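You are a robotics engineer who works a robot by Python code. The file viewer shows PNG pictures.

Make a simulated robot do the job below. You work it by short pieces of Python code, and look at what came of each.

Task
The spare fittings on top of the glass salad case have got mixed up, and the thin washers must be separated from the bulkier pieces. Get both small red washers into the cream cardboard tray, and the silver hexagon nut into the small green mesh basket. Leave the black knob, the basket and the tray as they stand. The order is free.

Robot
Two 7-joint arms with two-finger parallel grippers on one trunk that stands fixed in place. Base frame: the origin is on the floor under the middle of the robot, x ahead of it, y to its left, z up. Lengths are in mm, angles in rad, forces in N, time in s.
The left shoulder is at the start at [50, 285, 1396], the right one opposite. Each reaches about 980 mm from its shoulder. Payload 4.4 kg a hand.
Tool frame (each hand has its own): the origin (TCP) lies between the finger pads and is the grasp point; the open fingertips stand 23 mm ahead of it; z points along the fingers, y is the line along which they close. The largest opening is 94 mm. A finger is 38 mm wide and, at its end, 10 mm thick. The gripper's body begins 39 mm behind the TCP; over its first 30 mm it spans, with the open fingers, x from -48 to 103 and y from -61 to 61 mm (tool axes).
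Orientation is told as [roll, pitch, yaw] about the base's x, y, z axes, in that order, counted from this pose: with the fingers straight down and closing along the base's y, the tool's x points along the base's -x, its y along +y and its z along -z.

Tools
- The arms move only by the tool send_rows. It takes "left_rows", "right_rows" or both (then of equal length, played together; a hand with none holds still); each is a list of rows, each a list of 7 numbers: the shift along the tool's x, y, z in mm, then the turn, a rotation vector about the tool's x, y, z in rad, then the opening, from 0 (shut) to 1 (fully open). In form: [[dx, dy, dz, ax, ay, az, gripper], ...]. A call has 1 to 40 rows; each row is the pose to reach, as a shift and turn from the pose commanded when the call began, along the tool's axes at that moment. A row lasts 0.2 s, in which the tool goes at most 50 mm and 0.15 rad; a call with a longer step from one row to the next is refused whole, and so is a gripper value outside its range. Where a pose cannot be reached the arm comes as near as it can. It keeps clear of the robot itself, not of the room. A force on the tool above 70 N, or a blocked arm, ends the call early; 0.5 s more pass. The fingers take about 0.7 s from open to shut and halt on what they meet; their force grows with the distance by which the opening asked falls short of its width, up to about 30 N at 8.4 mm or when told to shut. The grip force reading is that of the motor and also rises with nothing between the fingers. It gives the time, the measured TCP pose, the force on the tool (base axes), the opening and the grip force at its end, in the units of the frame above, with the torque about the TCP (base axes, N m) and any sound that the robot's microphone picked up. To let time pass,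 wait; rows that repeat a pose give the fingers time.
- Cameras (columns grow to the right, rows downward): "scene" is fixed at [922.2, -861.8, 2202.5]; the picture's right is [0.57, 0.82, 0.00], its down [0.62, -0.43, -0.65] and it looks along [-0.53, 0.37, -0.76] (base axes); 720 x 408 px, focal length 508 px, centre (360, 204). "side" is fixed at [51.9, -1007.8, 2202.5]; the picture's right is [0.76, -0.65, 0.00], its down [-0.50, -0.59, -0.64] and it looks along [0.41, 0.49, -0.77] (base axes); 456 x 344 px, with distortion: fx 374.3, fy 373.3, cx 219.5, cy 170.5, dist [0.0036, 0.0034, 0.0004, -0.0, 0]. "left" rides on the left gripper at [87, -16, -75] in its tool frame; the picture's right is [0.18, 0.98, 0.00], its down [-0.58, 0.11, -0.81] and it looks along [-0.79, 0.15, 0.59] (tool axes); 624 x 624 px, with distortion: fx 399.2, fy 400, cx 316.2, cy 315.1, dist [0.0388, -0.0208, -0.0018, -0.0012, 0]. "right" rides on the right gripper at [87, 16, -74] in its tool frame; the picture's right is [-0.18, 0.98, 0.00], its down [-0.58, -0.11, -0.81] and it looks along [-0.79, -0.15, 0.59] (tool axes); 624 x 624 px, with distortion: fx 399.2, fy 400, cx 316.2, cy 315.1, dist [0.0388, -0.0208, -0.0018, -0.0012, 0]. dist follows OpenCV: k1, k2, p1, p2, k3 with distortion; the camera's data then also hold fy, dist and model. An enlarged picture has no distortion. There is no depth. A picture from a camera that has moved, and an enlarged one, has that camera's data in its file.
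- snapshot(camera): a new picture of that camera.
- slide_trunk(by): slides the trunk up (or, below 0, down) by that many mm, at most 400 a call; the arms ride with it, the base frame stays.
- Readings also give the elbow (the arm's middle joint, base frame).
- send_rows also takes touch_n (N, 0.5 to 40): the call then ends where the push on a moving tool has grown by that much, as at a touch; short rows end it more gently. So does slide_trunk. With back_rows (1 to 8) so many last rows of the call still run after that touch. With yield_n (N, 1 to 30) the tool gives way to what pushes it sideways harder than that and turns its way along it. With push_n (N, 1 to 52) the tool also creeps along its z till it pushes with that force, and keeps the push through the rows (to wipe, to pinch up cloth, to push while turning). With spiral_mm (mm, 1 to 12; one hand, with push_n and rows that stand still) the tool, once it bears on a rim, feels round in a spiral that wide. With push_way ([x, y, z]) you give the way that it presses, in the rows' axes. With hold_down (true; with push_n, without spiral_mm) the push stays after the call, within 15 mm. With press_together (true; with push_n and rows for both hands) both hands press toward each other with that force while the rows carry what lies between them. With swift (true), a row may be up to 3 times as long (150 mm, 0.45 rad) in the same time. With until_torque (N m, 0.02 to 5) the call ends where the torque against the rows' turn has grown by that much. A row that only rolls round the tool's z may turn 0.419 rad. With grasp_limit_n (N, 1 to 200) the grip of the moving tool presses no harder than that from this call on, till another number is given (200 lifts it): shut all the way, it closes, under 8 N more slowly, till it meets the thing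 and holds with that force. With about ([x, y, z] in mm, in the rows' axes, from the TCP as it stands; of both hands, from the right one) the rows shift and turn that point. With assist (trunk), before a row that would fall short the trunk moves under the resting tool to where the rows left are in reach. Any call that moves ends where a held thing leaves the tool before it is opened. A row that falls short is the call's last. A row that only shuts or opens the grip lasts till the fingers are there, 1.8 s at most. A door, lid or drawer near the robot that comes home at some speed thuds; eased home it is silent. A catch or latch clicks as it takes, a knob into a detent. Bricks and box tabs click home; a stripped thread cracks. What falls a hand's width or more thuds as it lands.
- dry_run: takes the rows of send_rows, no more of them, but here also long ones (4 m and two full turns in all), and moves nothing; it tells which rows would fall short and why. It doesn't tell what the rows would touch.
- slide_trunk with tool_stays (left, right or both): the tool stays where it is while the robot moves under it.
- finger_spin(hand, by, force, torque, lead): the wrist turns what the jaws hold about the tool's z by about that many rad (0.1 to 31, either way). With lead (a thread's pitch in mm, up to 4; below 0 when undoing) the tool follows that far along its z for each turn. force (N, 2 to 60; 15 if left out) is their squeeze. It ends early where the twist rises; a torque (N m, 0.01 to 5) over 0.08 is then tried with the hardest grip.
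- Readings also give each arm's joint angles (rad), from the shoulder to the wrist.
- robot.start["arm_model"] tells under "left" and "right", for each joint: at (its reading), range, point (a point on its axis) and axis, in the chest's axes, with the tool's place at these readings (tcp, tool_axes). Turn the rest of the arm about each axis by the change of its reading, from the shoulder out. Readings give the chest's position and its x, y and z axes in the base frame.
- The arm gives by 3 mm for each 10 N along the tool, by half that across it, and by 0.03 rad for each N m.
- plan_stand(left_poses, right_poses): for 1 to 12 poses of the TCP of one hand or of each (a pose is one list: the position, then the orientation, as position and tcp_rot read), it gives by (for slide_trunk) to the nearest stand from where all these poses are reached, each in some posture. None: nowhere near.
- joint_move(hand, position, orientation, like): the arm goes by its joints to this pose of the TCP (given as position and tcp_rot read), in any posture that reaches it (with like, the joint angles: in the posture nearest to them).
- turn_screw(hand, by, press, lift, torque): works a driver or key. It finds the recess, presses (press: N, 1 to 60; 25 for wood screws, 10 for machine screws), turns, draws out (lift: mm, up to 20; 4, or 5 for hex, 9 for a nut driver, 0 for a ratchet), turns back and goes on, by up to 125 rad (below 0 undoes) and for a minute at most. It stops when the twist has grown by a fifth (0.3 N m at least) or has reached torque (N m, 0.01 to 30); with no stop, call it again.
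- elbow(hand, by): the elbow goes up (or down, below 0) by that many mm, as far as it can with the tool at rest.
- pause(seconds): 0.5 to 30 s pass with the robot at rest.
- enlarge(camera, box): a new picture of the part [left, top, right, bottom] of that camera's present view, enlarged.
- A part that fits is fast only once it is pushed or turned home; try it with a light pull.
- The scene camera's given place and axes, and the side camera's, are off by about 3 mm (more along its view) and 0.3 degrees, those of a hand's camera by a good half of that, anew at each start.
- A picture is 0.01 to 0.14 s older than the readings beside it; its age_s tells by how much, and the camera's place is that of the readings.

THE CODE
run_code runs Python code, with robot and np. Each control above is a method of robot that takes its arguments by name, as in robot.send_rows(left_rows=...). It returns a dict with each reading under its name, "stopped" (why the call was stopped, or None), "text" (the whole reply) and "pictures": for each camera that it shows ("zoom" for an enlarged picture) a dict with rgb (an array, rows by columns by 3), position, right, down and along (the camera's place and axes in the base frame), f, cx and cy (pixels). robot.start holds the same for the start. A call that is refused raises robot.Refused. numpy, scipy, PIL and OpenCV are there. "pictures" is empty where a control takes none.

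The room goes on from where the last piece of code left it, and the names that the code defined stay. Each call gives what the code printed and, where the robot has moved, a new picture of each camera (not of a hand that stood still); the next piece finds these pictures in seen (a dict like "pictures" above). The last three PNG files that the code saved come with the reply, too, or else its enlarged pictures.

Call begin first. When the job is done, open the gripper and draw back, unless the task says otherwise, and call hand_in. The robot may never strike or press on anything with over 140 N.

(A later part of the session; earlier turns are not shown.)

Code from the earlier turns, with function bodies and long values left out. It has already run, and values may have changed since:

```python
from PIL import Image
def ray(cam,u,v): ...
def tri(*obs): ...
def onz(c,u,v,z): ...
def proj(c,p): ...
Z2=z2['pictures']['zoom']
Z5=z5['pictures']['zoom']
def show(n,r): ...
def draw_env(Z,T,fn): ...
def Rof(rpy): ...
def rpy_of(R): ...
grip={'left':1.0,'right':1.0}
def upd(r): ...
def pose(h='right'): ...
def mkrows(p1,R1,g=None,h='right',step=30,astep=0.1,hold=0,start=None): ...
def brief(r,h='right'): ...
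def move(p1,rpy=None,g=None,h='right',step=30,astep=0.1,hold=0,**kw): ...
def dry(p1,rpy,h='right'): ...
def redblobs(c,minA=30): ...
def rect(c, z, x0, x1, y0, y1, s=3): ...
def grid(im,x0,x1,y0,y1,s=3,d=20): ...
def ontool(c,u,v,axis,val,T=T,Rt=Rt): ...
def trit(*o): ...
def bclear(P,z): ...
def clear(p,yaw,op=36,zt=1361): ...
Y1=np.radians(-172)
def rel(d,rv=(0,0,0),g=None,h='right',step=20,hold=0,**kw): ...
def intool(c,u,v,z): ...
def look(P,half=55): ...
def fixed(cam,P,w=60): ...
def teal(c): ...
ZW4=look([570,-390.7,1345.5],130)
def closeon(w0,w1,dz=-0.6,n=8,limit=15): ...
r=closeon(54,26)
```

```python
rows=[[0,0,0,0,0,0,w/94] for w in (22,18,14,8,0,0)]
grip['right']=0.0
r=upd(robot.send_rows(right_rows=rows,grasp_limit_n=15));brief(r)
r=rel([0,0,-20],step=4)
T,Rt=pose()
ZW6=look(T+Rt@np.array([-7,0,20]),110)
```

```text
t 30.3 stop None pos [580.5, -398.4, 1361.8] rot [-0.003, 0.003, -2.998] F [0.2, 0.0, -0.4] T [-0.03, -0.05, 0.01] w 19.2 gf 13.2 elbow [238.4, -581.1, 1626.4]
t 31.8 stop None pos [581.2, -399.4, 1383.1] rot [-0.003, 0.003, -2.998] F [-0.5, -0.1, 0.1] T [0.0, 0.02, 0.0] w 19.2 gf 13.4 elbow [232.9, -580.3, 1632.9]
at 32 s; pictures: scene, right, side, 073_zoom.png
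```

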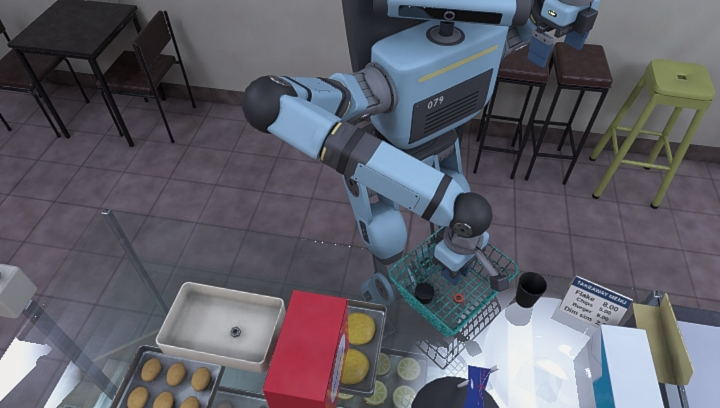

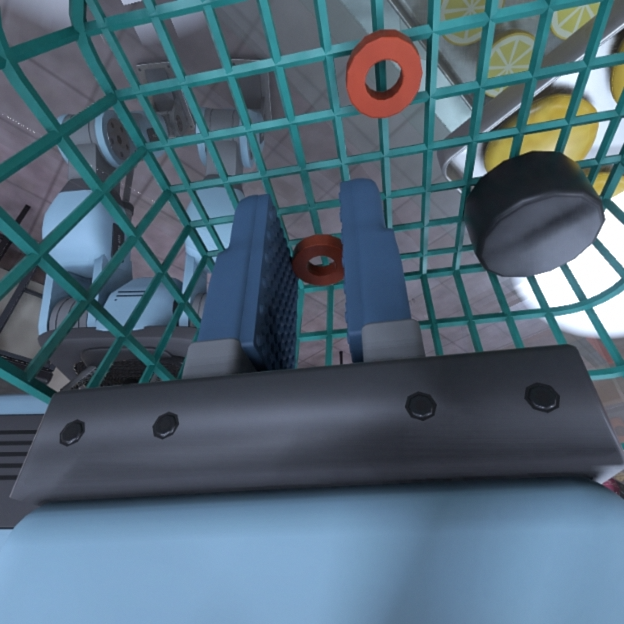

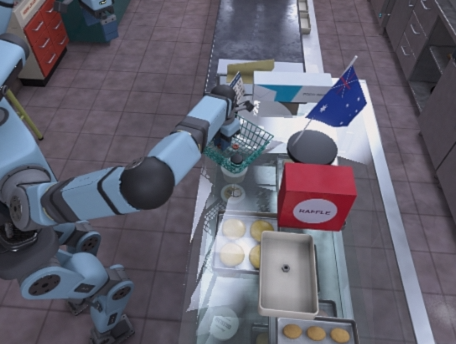

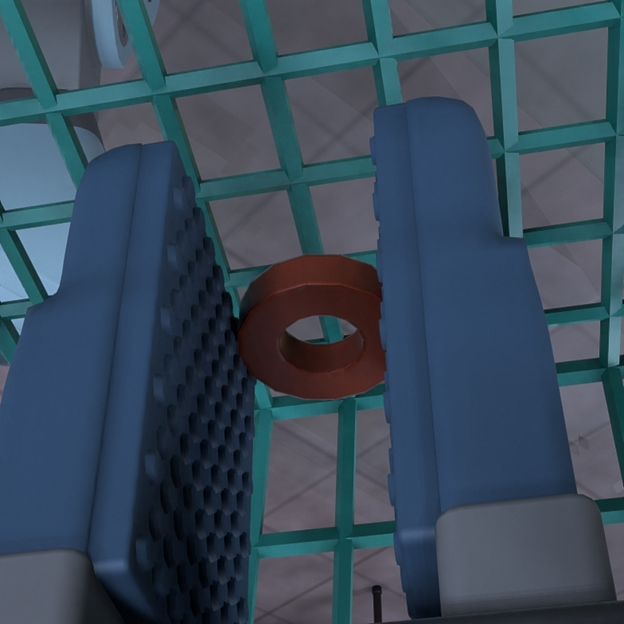

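```python
r=move([581,-399,1480],[0,0,Y1],step=15)
r=move([500,-480,1560],[0,0,Y1],step=25)
YT=np.radians(-136)
dry([380,-840,1540],[0,0,YT])
```

```text
t 33.7 stop None pos [580.5, -397.7, 1478.9] rot [0.004, -0.004, -3.008] F [0.8, 0.2, -0.4] T [0.0, -0.01, 0.0] w 19.2 gf 13.1 elbow [215.5, -563.3, 1660.3]
t 35.5 stop None pos [499.1, -481.0, 1560.5] rot [0.001, 0.003, -3.0] F [0.3, 0.3, -0.6] T [0.04, 0.02, -0.01] w 19.2 gf 13.4 elbow [127.4, -617.0, 1641.3]
every row is in reach
at 36 s; pictures: scene, right, side
```

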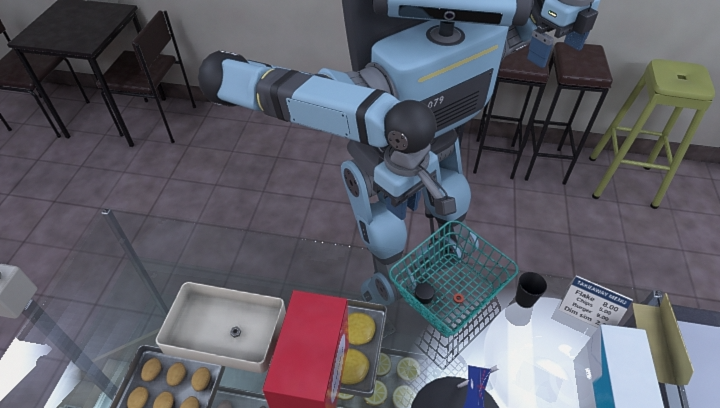

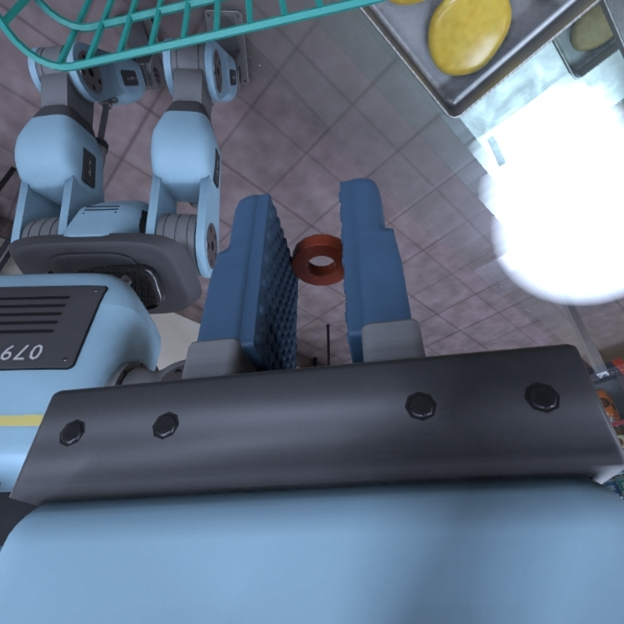

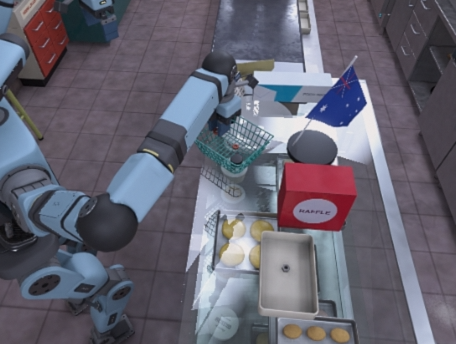

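```python
r=move([430,-790,1560],[0,0,YT],step=25)
VT1=robot.snapshot(camera='right')['pictures']['right']
r=move([400,-820,1490],[0,0,YT],step=20)
VT2=robot.snapshot(camera='right')['pictures']['right']
Image.fromarray(VT1['rgb']).save('a.png')
```

```text
t 38.7 stop None pos [429.3, -789.1, 1557.0] rot [-0.002, 0.005, -2.374] F [-0.4, 0.8, 0.2] T [0.01, 0.03, -0.05] w 19.2 gf 13.5 elbow [72.3, -644.7, 1609.7]
t 40.0 stop None pos [399.7, -820.0, 1490.4] rot [-0.002, -0.002, -2.373] F [0.2, 0.1, 0.8] T [0.0, 0.03, 0.03] w 19.2 gf 12.8 elbow [36.5, -670.0, 1565.8]
at 40 s; pictures: scene, right, side, a.png
```

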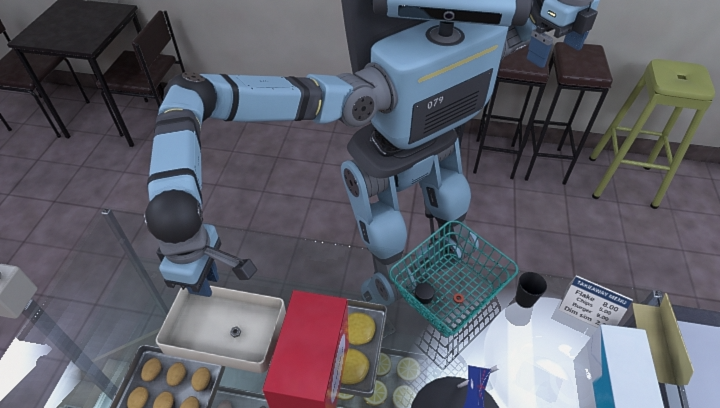

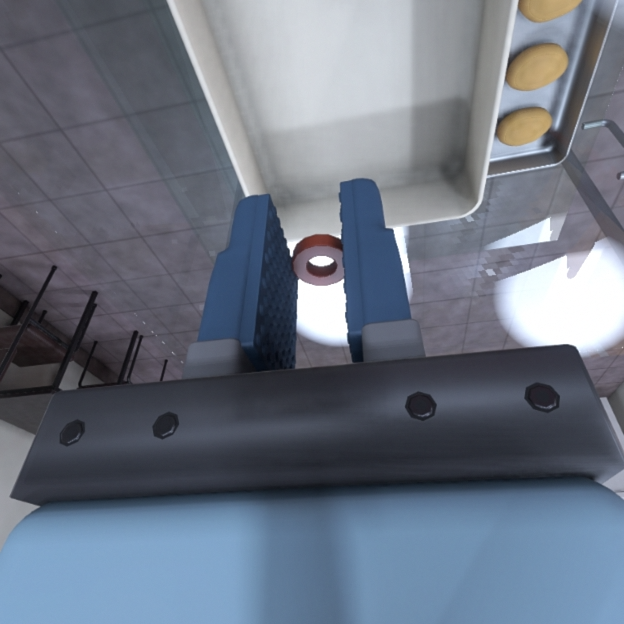

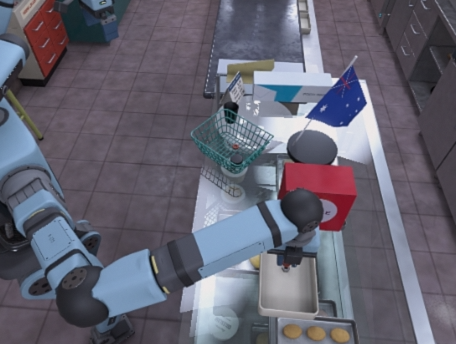

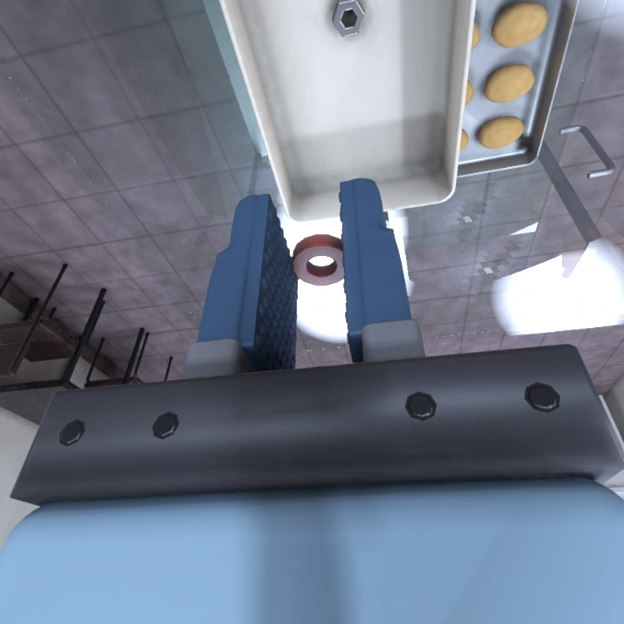

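```python
print('nut',tri((VT1,349,18),(Z2,388,219)),tri((VT1,349,18),(Z2,388,219),(Z5,200.5,226.5)))
print('corner',tri((VT1,452,197),(VT2,477,211),(Z2,175,251)))
B2=(290,560,-950,-680)
ims=[rect(c,1374,*B2,s=2.5) for c in (VT1,Z2)]
Image.fromarray(grid(((ims[0].astype(int)+ims[1])//2).astype(np.uint8),*B2,s=2.5)).save('a.png')
Image.fromarray(grid(rect(VT1,1338,*B2,s=2.5),*B2,s=2.5)).save('b.png')
```

```text
nut (array([ 441.4, -802.6, 1356.3]), [1.7, 1.7]) (array([ 436.2, -804.5, 1343.5]), [2.5, 4.0, 2.1])
corner (array([ 403.5, -923.5, 1389.6]), [0.9, 0.4, 1.0])
at 40 s; pictures: a.png, b.png
```

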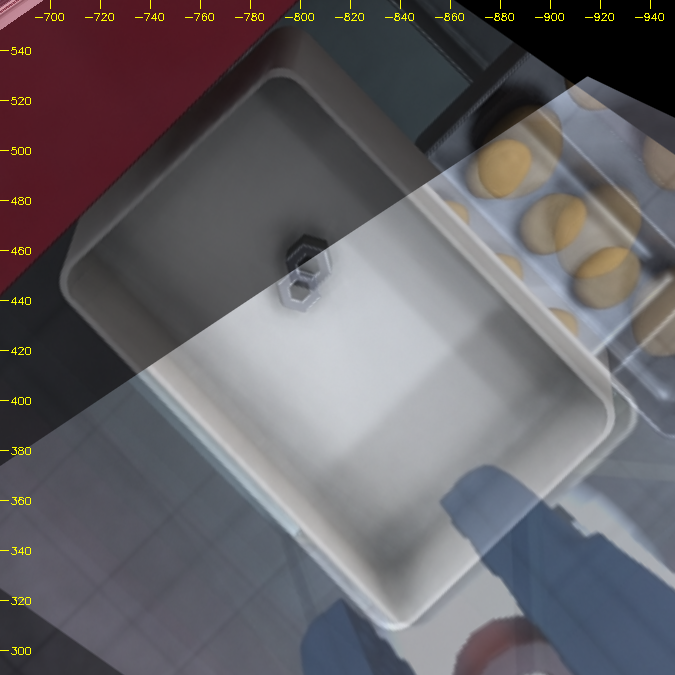

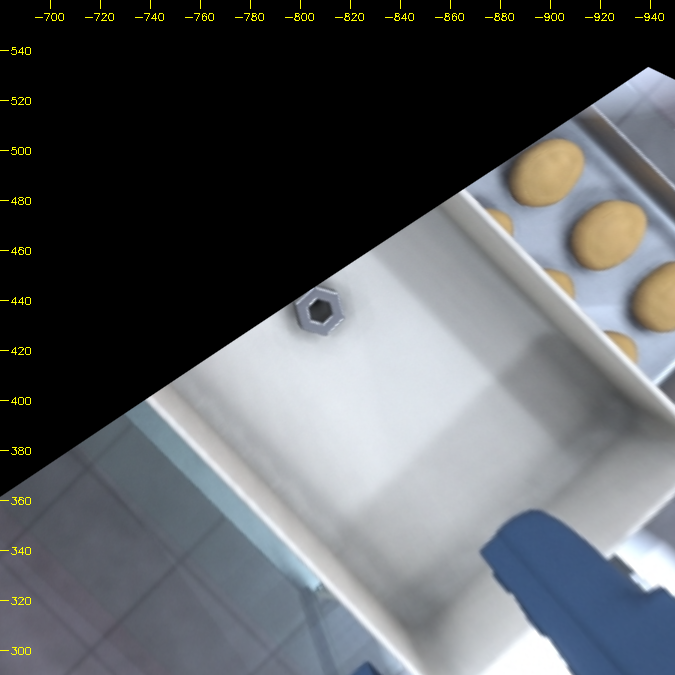

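```python
r=move([382,-831,1430],[0,0,YT],step=20)
r=move([382,-831,1374],[0,0,YT],step=10,touch_n=3)
if not r['stopped']:
    r=rel([0,0,18],step=1,touch_n=2)
r=upd(robot.pause(seconds=0.6));brief(r)
g=fixed('scene',[400,-830,1380],80)
```

```text
t 41.3 stop None pos [381.5, -832.6, 1429.6] rot [0.0, -0.002, -2.373] F [1.2, 0.5, -0.3] T [0.0, 0.01, 0.01] w 19.2 gf 13.3 elbow [18.1, -682.7, 1533.7]
t 44.0 stop None pos [383.2, -830.8, 1375.4] rot [-0.002, -0.003, -2.373] F [-0.6, -0.2, 0.0] T [-0.02, -0.01, 0.02] w 19.2 gf 13.7 elbow [12.4, -687.9, 1519.1]
t 47.6 stop stopped in row 16 (right hand): the force on the tool changed by as much as was asked; the commanded pose now lies on the row's line, as far along as the tool got pos [383.3, -829.6, 1360.9] rot [-0.002, -0.003, -2.373] F [0.1, 0.1, 0.2] T [0.01, 0.02, 0.04] w 19.2 gf 13.4 elbow [11.5, -684.9, 1515.0]
t 48.2 stop None pos [383.3, -829.6, 1360.9] rot [0.0, -0.003, -2.373] F [0.3, 0.2, -0.6] T [0.0, -0.01, -0.01] w 19.2 gf 12.9 elbow [11.5, -684.9, 1515.0]
at 48 s; pictures: scene, right, side, 088_zoom.png
```

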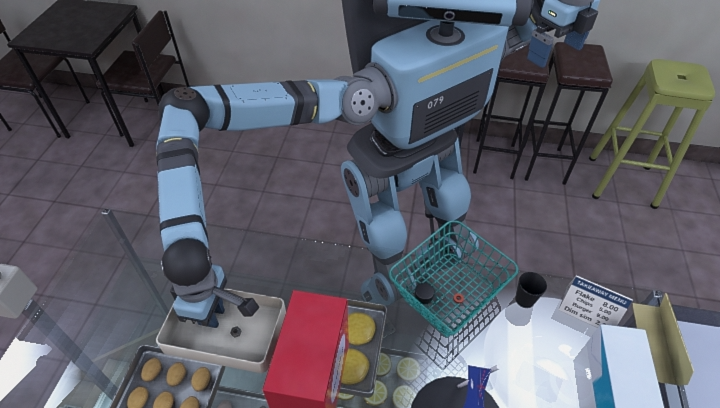

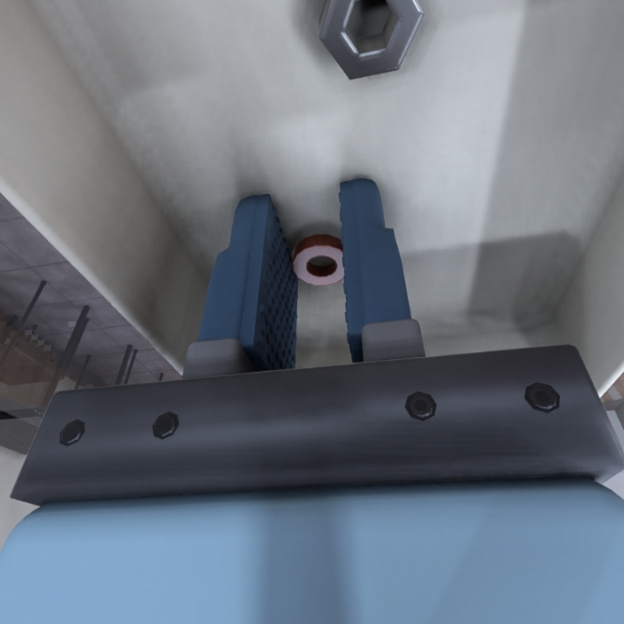

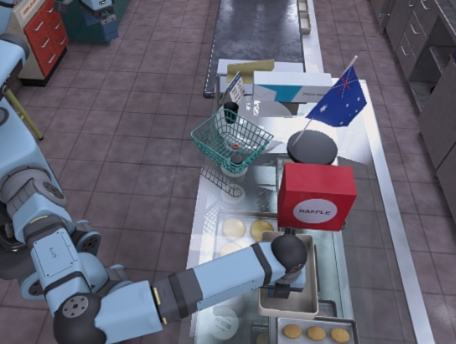

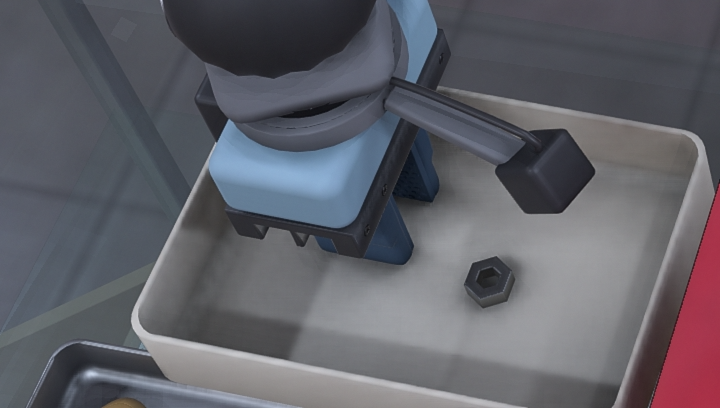

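```python
NUTV=[robot.snapshot(camera='right')['pictures']['right']]
rows=[[0,0,-0.5,0,0,0,w/94] for w in (0,20,24,28,30,30)]
grip['right']=30/94
r=upd(robot.send_rows(right_rows=rows));brief(r)
r=rel([0,0,-25],step=6)
r=move([400,-815,1450],[0,0,YT],step=20)
g=fixed('scene',[400,-830,1380],80)
```

```text
t 50.1 stop None pos [383.5, -830.2, 1362.2] rot [0.005, 0.005, -2.372] F [0.3, -0.7, 0.9] T [0.02, -0.03, -0.02] w 33.0 gf 0.1 elbow [8.0, -688.1, 1518.3]
t 51.5 stop None pos [383.1, -831.9, 1386.6] rot [0.005, 0.008, -2.374] F [-0.7, -0.7, -0.9] T [0.0, 0.01, 0.03] w 30.0 gf 0.1 elbow [10.0, -687.1, 1524.7]
t 52.8 stop None pos [401.3, -814.5, 1450.4] rot [-0.002, -0.006, -2.374] F [0.0, -0.7, 0.3] T [0.0, 0.01, 0.03] w 30.0 gf 0.0 elbow [31.1, -678.2, 1540.1]
at 53 s; pictures: scene, right, side, 094_zoom.png
```

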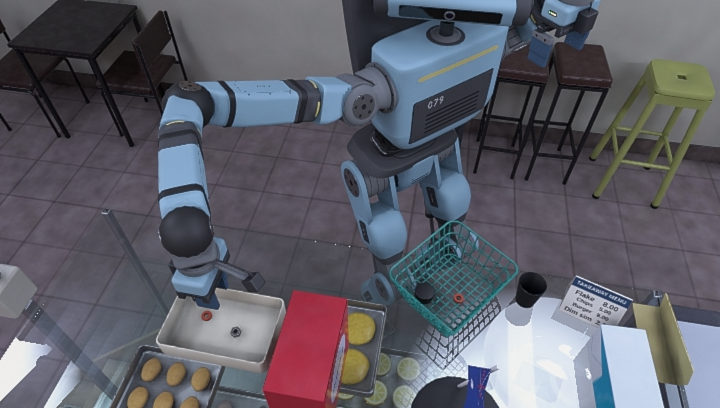

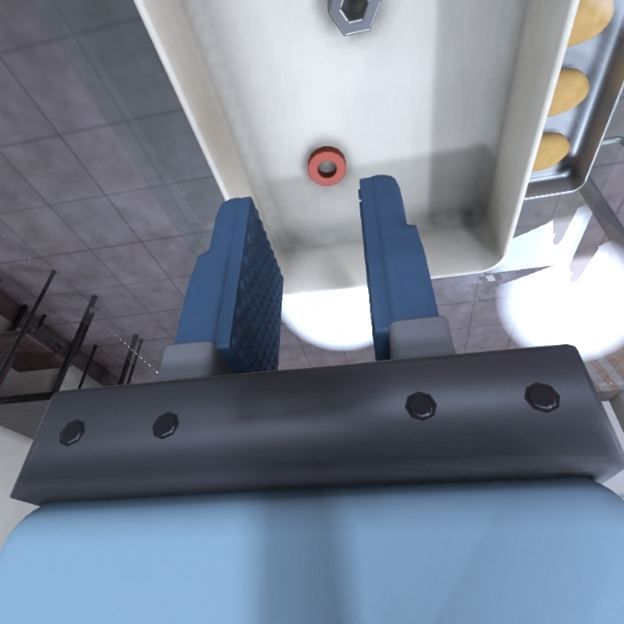

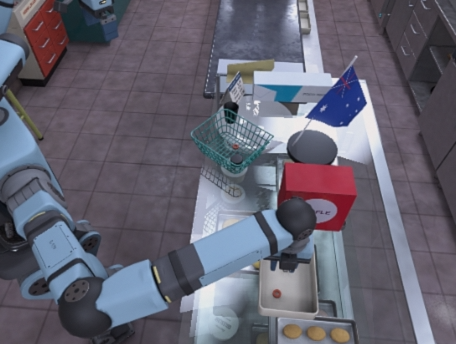

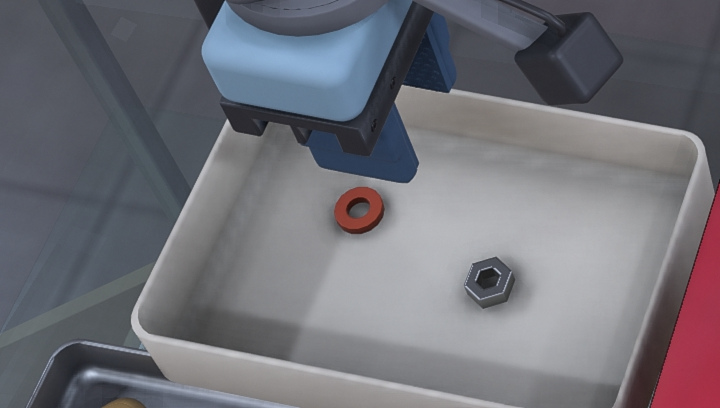

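```python
W1T=onz(seen['right'],327,167,1342.5);print(W1T)
r=move([400,-800,1560],[0,0,YT],step=30)
r=move([500,-480,1560],[0,0,Y1],step=35)
r=move([617,-419.5,1490],[0,0,Y1],step=25,g=36/94)
r=move([617,-419.5,1425],[0,0,Y1],step=15,touch_n=3)
ZX1=look([620,-419,1343],70)
```

```text
[ 376.1 -835.6 1342.5]
t 54.2 stop None pos [399.2, -799.5, 1559.6] rot [-0.004, -0.004, -2.374] F [0.6, 0.5, -0.3] T [-0.01, -0.03, 0.0] w 30.0 gf 0.2 elbow [48.3, -642.4, 1611.6]
t 56.8 stop None pos [499.5, -481.0, 1559.7] rot [0.002, 0.007, -3.0] F [-0.2, -0.5, -0.2] T [0.01, -0.03, 0.0] w 30.0 gf 0.0 elbow [112.9, -576.0, 1693.4]
t 58.6 stop None pos [619.1, -419.3, 1491.9] rot [-0.001, -0.001, -2.999] F [-0.6, -0.1, -0.4] T [0.01, -0.05, 0.03] w 36.2 gf 0.1 elbow [243.4, -558.0, 1652.0]
t 61.6 stop None pos [615.9, -418.2, 1425.4] rot [0.0, 0.0, -3.009] F [-0.1, 0.5, 0.2] T [0.0, -0.01, 0.0] w 36.2 gf 0.0 elbow [248.8, -569.6, 1633.1]
at 62 s; pictures: scene, right, side, 101_zoom.png
```

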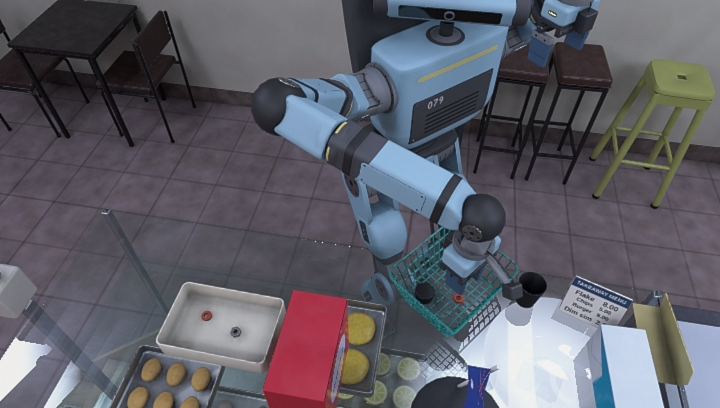

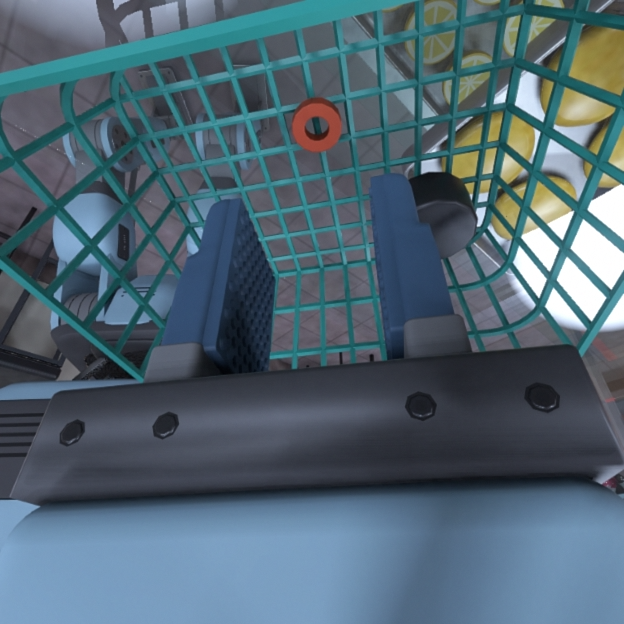

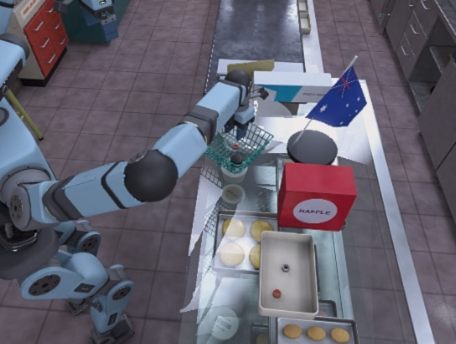

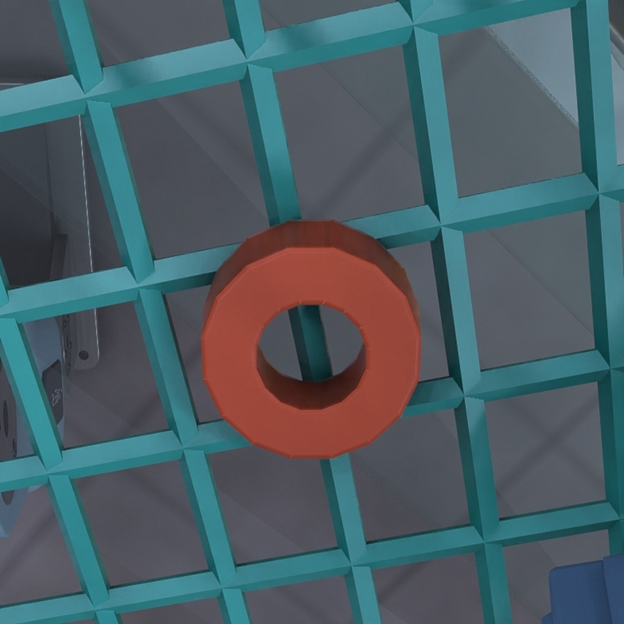

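```python
q=intool(ZX1,312,356,1343.5);print(q)
r=rel([q[0]-2,q[1],45],step=8,touch_n=2.5)
ZX2=look([619,-419,1343],110)
g=fixed('side',[640,-420,1410],50)
```

```text
[ 0.4  0.5 81.9]
t 63.8 stop None pos [615.4, -419.5, 1380.5] rot [0.0, 0.002, -3.009] F [0.6, -0.6, -0.5] T [-0.01, -0.01, -0.01] w 36.2 gf 0.0 elbow [255.2, -572.9, 1621.8]
at 64 s; pictures: scene, right, side, 105_zoom.png, 106_zoom.png
```

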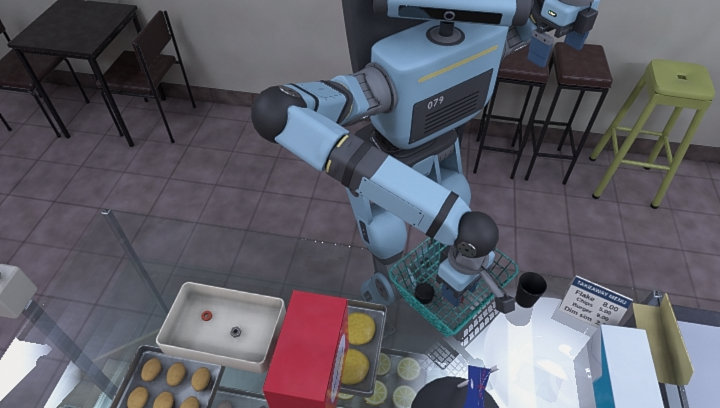

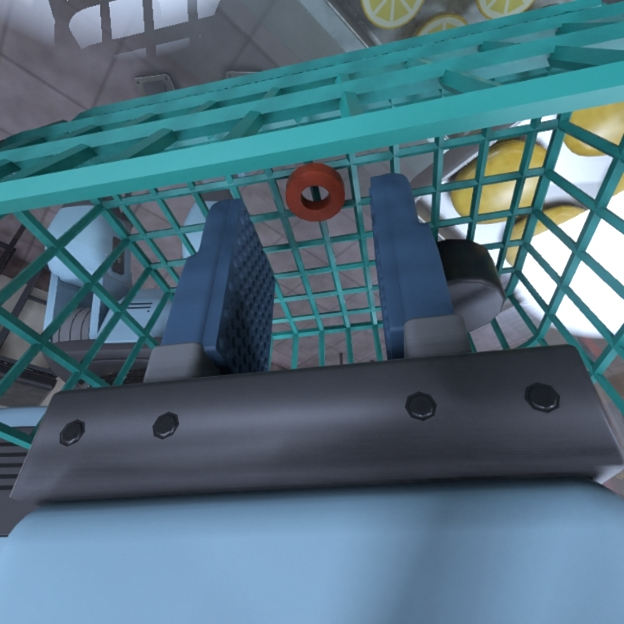

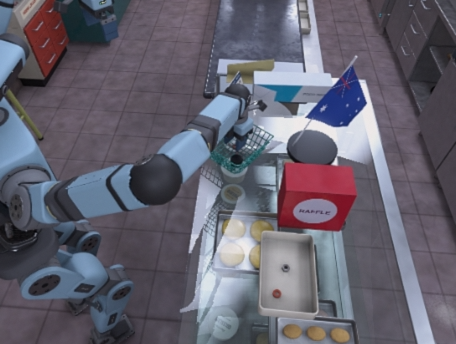

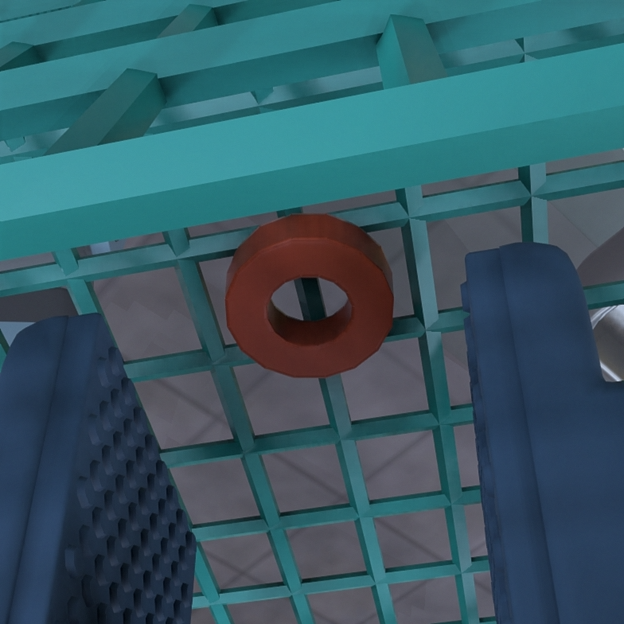

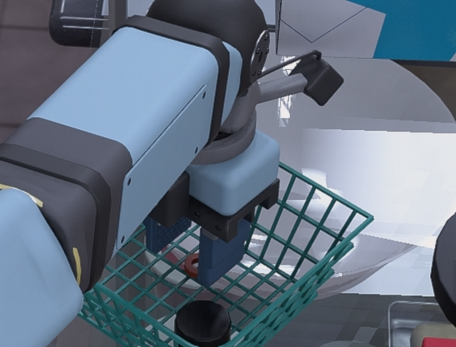

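```python
q=intool(ZX2,310,311,1343.5);print(q)
r=rel([0,q[1],6],step=2,touch_n=2.5)
if not r['stopped']:
    r=rel([0,0,16],step=1,touch_n=2)
r=upd(robot.pause(seconds=0.6));brief(r)
ZX3=look([619,-419,1343],110)
```

```text
[ 4.1 -0.4 37. ]
t 65.0 stop None pos [613.4, -419.1, 1374.8] rot [0.0, 0.002, -3.009] F [0.2, 0.5, -0.6] T [0.03, 0.01, 0.03] w 36.2 gf 0.0 elbow [257.5, -575.7, 1620.2]
t 68.3 stop stopped in row 14 (right hand): the force on the tool changed by as much as was asked; the commanded pose now lies on the row's line, as far along as the tool got pos [613.1, -418.4, 1362.3] rot [0.0, 0.002, -3.009] F [-0.6, 0.3, -0.4] T [-0.01, -0.02, 0.01] w 36.2 gf 0.0 elbow [259.5, -572.3, 1613.0]
t 68.9 stop None pos [613.2, -418.4, 1362.3] rot [0.0, 0.002, -3.009] F [0.0, -0.3, 0.3] T [-0.02, 0.01, 0.02] w 36.2 gf 0.1 elbow [259.5, -572.3, 1613.0]
at 69 s; pictures: scene, right, side, 112_zoom.png
```

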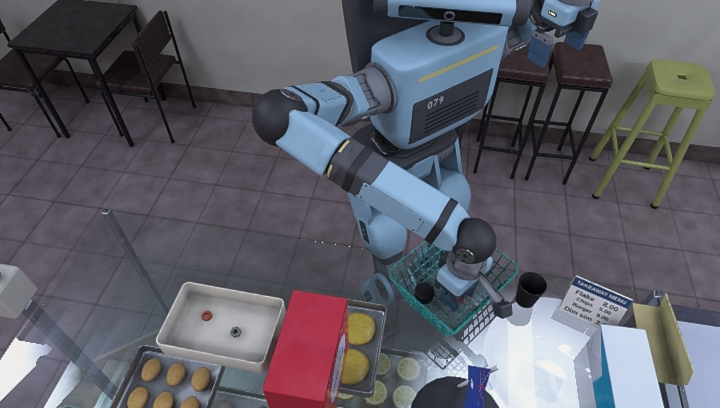

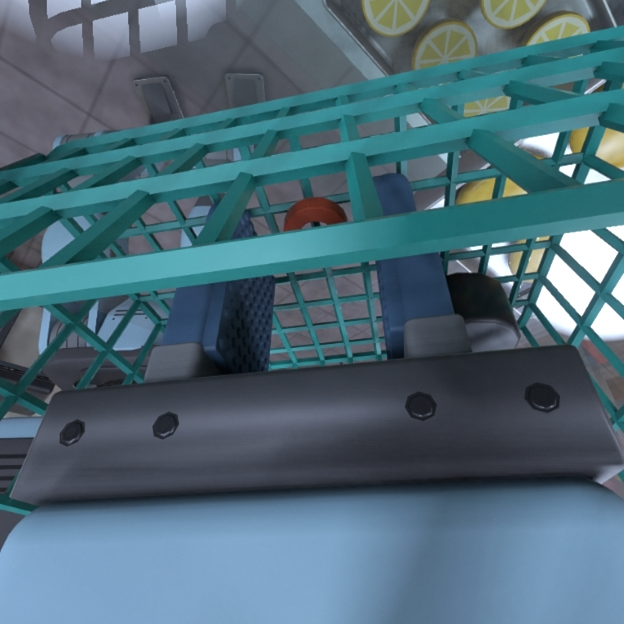

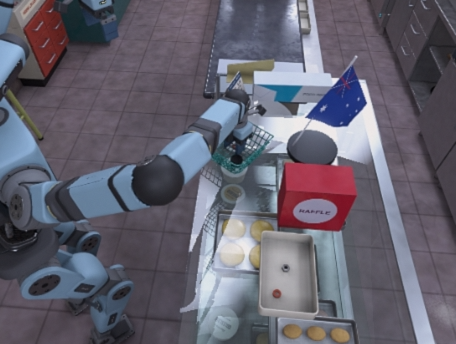

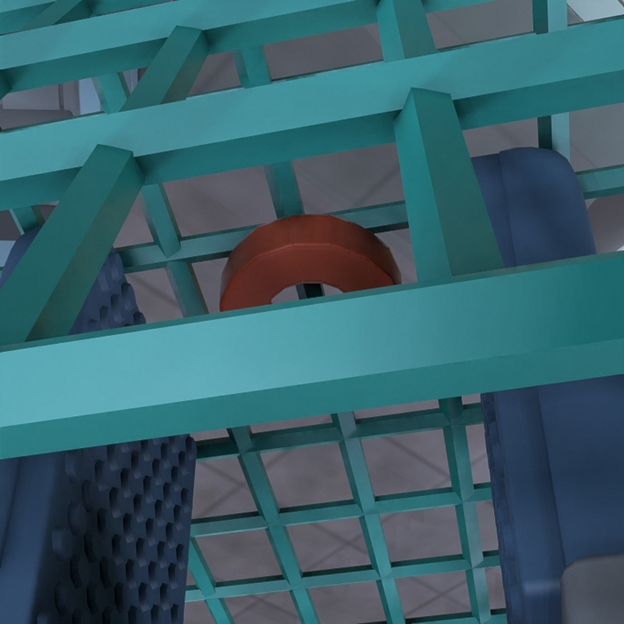

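```python
rows=[[0,0,-0.4,0,0,0,w/94] for w in (36,32,28,24,20,16,8,0,0)]
grip['right']=0.0
r=upd(robot.send_rows(right_rows=rows,grasp_limit_n=15));brief(r)
r=rel([0,0,-25],step=4)
T,Rt=pose()
ZX4=look(T+Rt@np.array([5,0,20]),110)
```

```text
t 70.8 stop None pos [613.2, -418.3, 1362.5] rot [0.0, 0.002, -3.009] F [-0.4, -0.3, 0.1] T [-0.03, 0.0, 0.0] w 18.7 gf 14.2 elbow [259.5, -572.3, 1613.0]
t 72.5 stop None pos [615.4, -418.5, 1387.7] rot [0.0, 0.002, -3.009] F [-0.5, 0.4, -1.0] T [0.03, 0.0, 0.02] w 18.7 gf 14.1 elbow [253.2, -572.1, 1626.4]
at 73 s; pictures: scene, right, side, 117_zoom.png
```

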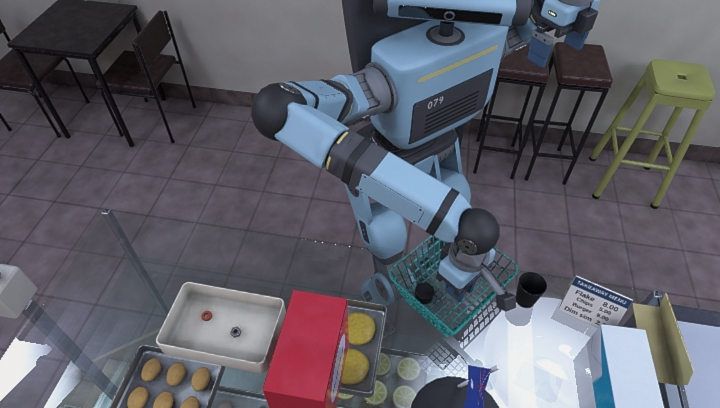

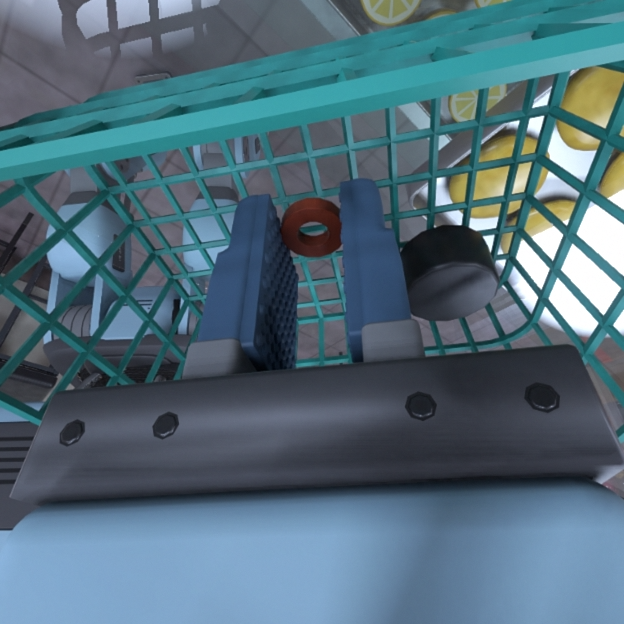

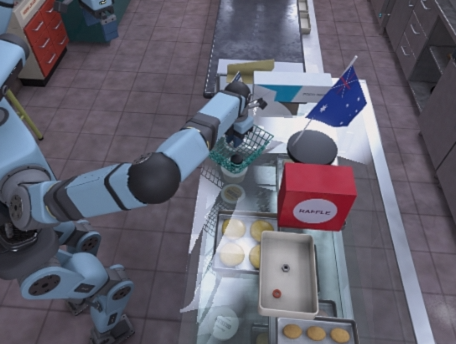

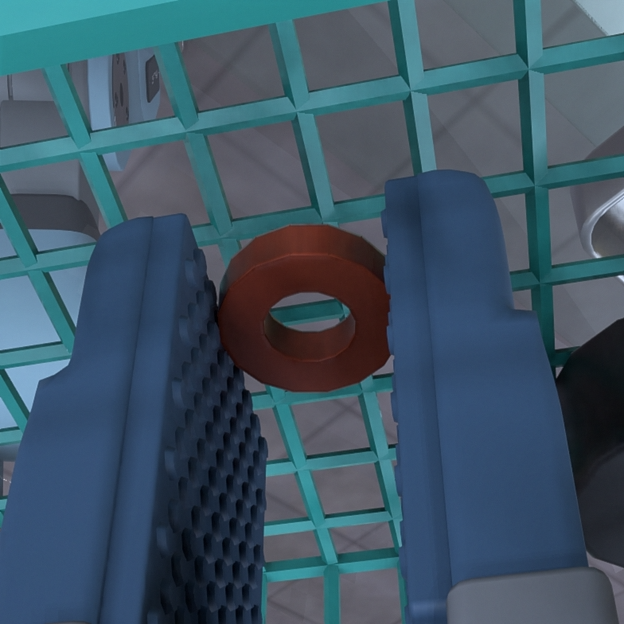

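```python
r=move([615,-419,1480],[0,0,Y1],step=15)
r=move([500,-480,1560],[0,0,Y1],step=25)
r=move([415,-830,1560],[0,0,YT],step=25)
r=move([412,-854,1420],[0,0,YT],step=20)
g=fixed('scene',[400,-830,1380],80)
```

```text
t 74.5 stop None pos [613.8, -419.5, 1479.9] rot [0.001, 0.0, -3.002] F [0.6, -0.7, 0.0] T [-0.04, 0.01, -0.01] w 18.7 gf 14.3 elbow [239.6, -559.0, 1651.2]
t 76.4 stop None pos [499.6, -480.9, 1558.8] rot [0.001, 0.0, -3.002] F [0.6, 0.0, 0.2] T [0.02, 0.0, -0.04] w 18.7 gf 13.7 elbow [130.8, -619.3, 1639.8]
t 80.5 stop None pos [416.4, -830.3, 1559.9] rot [-0.005, -0.001, -2.377] F [0.4, 0.0, 0.2] T [-0.01, -0.02, 0.02] w 18.7 gf 13.9 elbow [76.3, -648.5, 1603.1]
t 82.7 stop None pos [410.5, -852.8, 1420.1] rot [0.004, 0.001, -2.367] F [0.0, -0.6, 0.2] T [-0.03, 0.01, 0.0] w 18.7 gf 13.5 elbow [53.8, -681.5, 1527.6]
at 83 s; pictures: scene, right, side, 123_zoom.png
```

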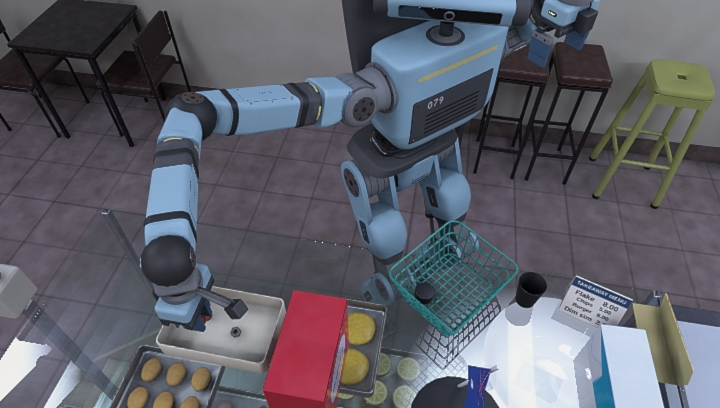

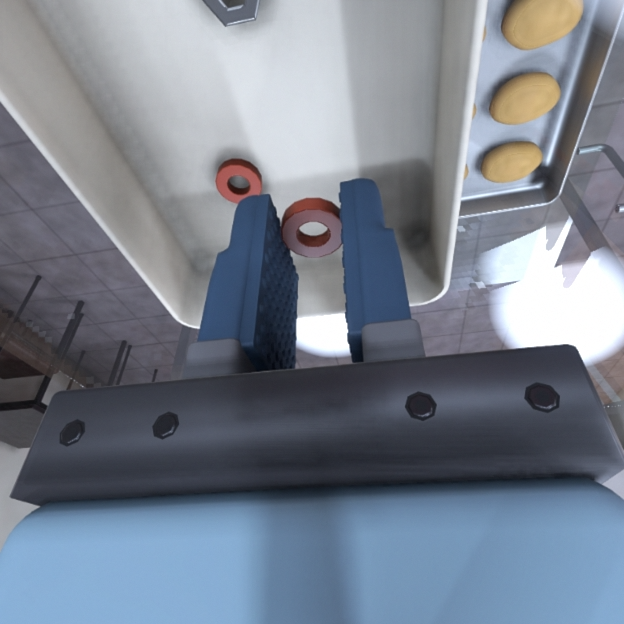

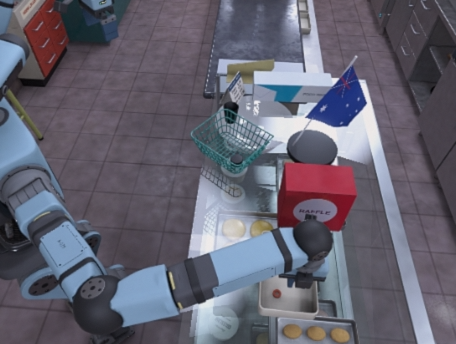

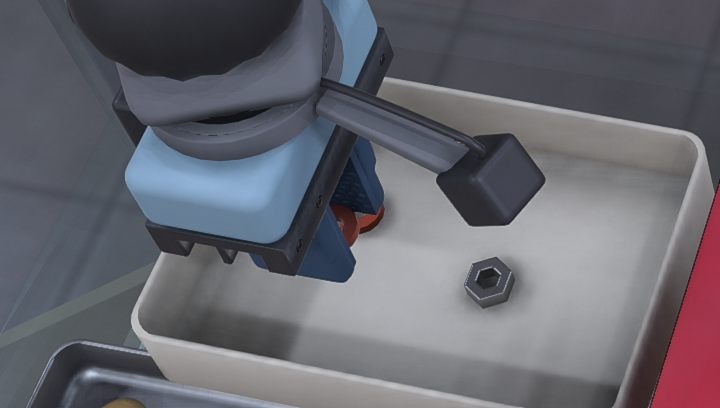

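```python
c=seen['right']
print('w1',intool(c,239,182,1342.5),'rim',intool(c,478,20,1382),intool(c,455,200,1382),'rimL',intool(c,5,100,1382),intool(c,175,312,1382))
r=rel([0,0,46],step=10,touch_n=3)
if not r['stopped']:
    r=rel([0,0,16],step=1,touch_n=2)
```

```text
w1 [-13.1 -36.6  77.4] rim [43.8 47.2 38.3] [-7.7 46.7 38.3] rimL [ 48.3 -75.8  37.8] [-48.4 -75.6  37.7]
t 85.5 stop None pos [411.5, -854.3, 1374.7] rot [0.004, -0.001, -2.367] F [-0.4, 0.2, -0.5] T [0.01, 0.0, -0.02] w 18.7 gf 13.9 elbow [47.9, -691.8, 1505.8]
t 89.2 stop stopped in row 16 (right hand): the force on the tool changed by as much as was asked; the commanded pose now lies on the row's line, as far along as the tool got pos [411.2, -852.8, 1362.8] rot [0.002, -0.001, -2.367] F [-0.7, 0.1, -0.7] T [-0.01, -0.04, 0.01] w 18.7 gf 13.6 elbow [45.2, -692.8, 1504.3]
at 89 s; pictures: scene, right, side
```

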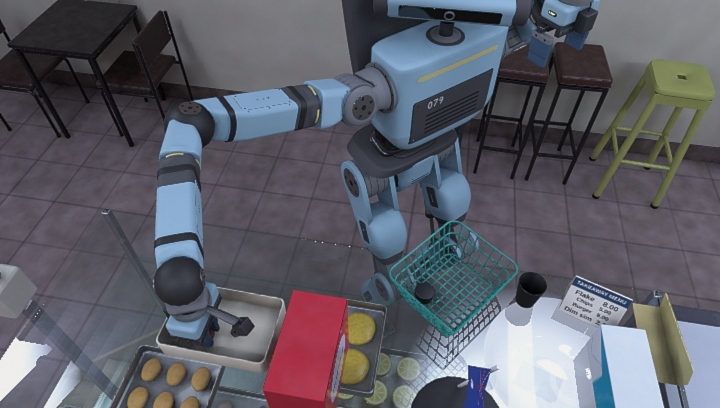

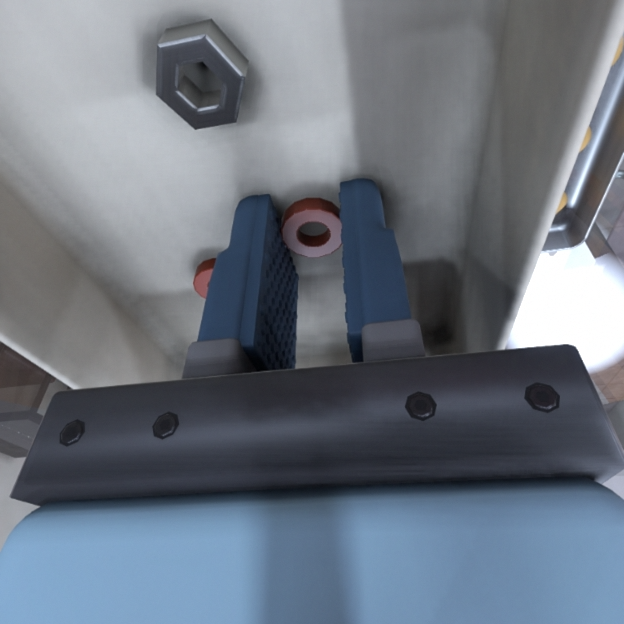

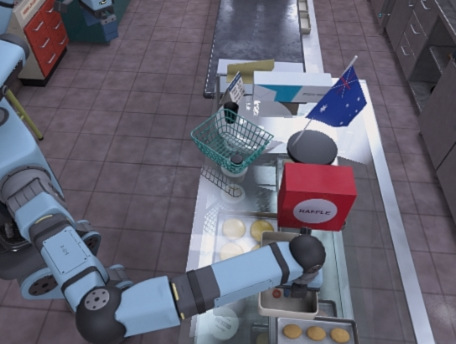

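```python
ZN1=robot.enlarge(camera='right',box=[130,5,270,145])['pictures']['zoom']
rows=[[0,0,-0.5,0,0,0,w/94] for w in (0,20,26,26,26)]
grip['right']=26/94
r=upd(robot.send_rows(right_rows=rows));brief(r)
r=rel([0,0,-25],step=6)
r=move([420,-822,1410],[0,0,YT],step=20)
ZN2=look([438,-804,1346],60)
g=fixed('scene',[400,-830,1380],80)
```

```text
t 91.0 stop None pos [411.2, -852.8, 1362.9] rot [0.002, -0.001, -2.367] F [-0.1, 0.5, 0.9] T [-0.02, -0.03, 0.0] w 30.9 gf 0.1 elbow [45.2, -692.8, 1504.3]
t 92.4 stop None pos [411.2, -852.2, 1388.1] rot [0.002, -0.001, -2.367] F [0.2, -0.8, -0.2] T [0.04, -0.04, 0.04] w 26.0 gf 0.1 elbow [48.6, -688.8, 1514.7]
t 93.4 stop None pos [420.7, -822.1, 1409.3] rot [0.002, 0.001, -2.375] F [0.1, -0.6, 0.0] T [0.0, -0.02, -0.03] w 26.0 gf 0.0 elbow [47.0, -682.0, 1526.2]
at 93 s; pictures: scene, right, side, 128_zoom.png, 133_zoom.png, 134_zoom.png
```

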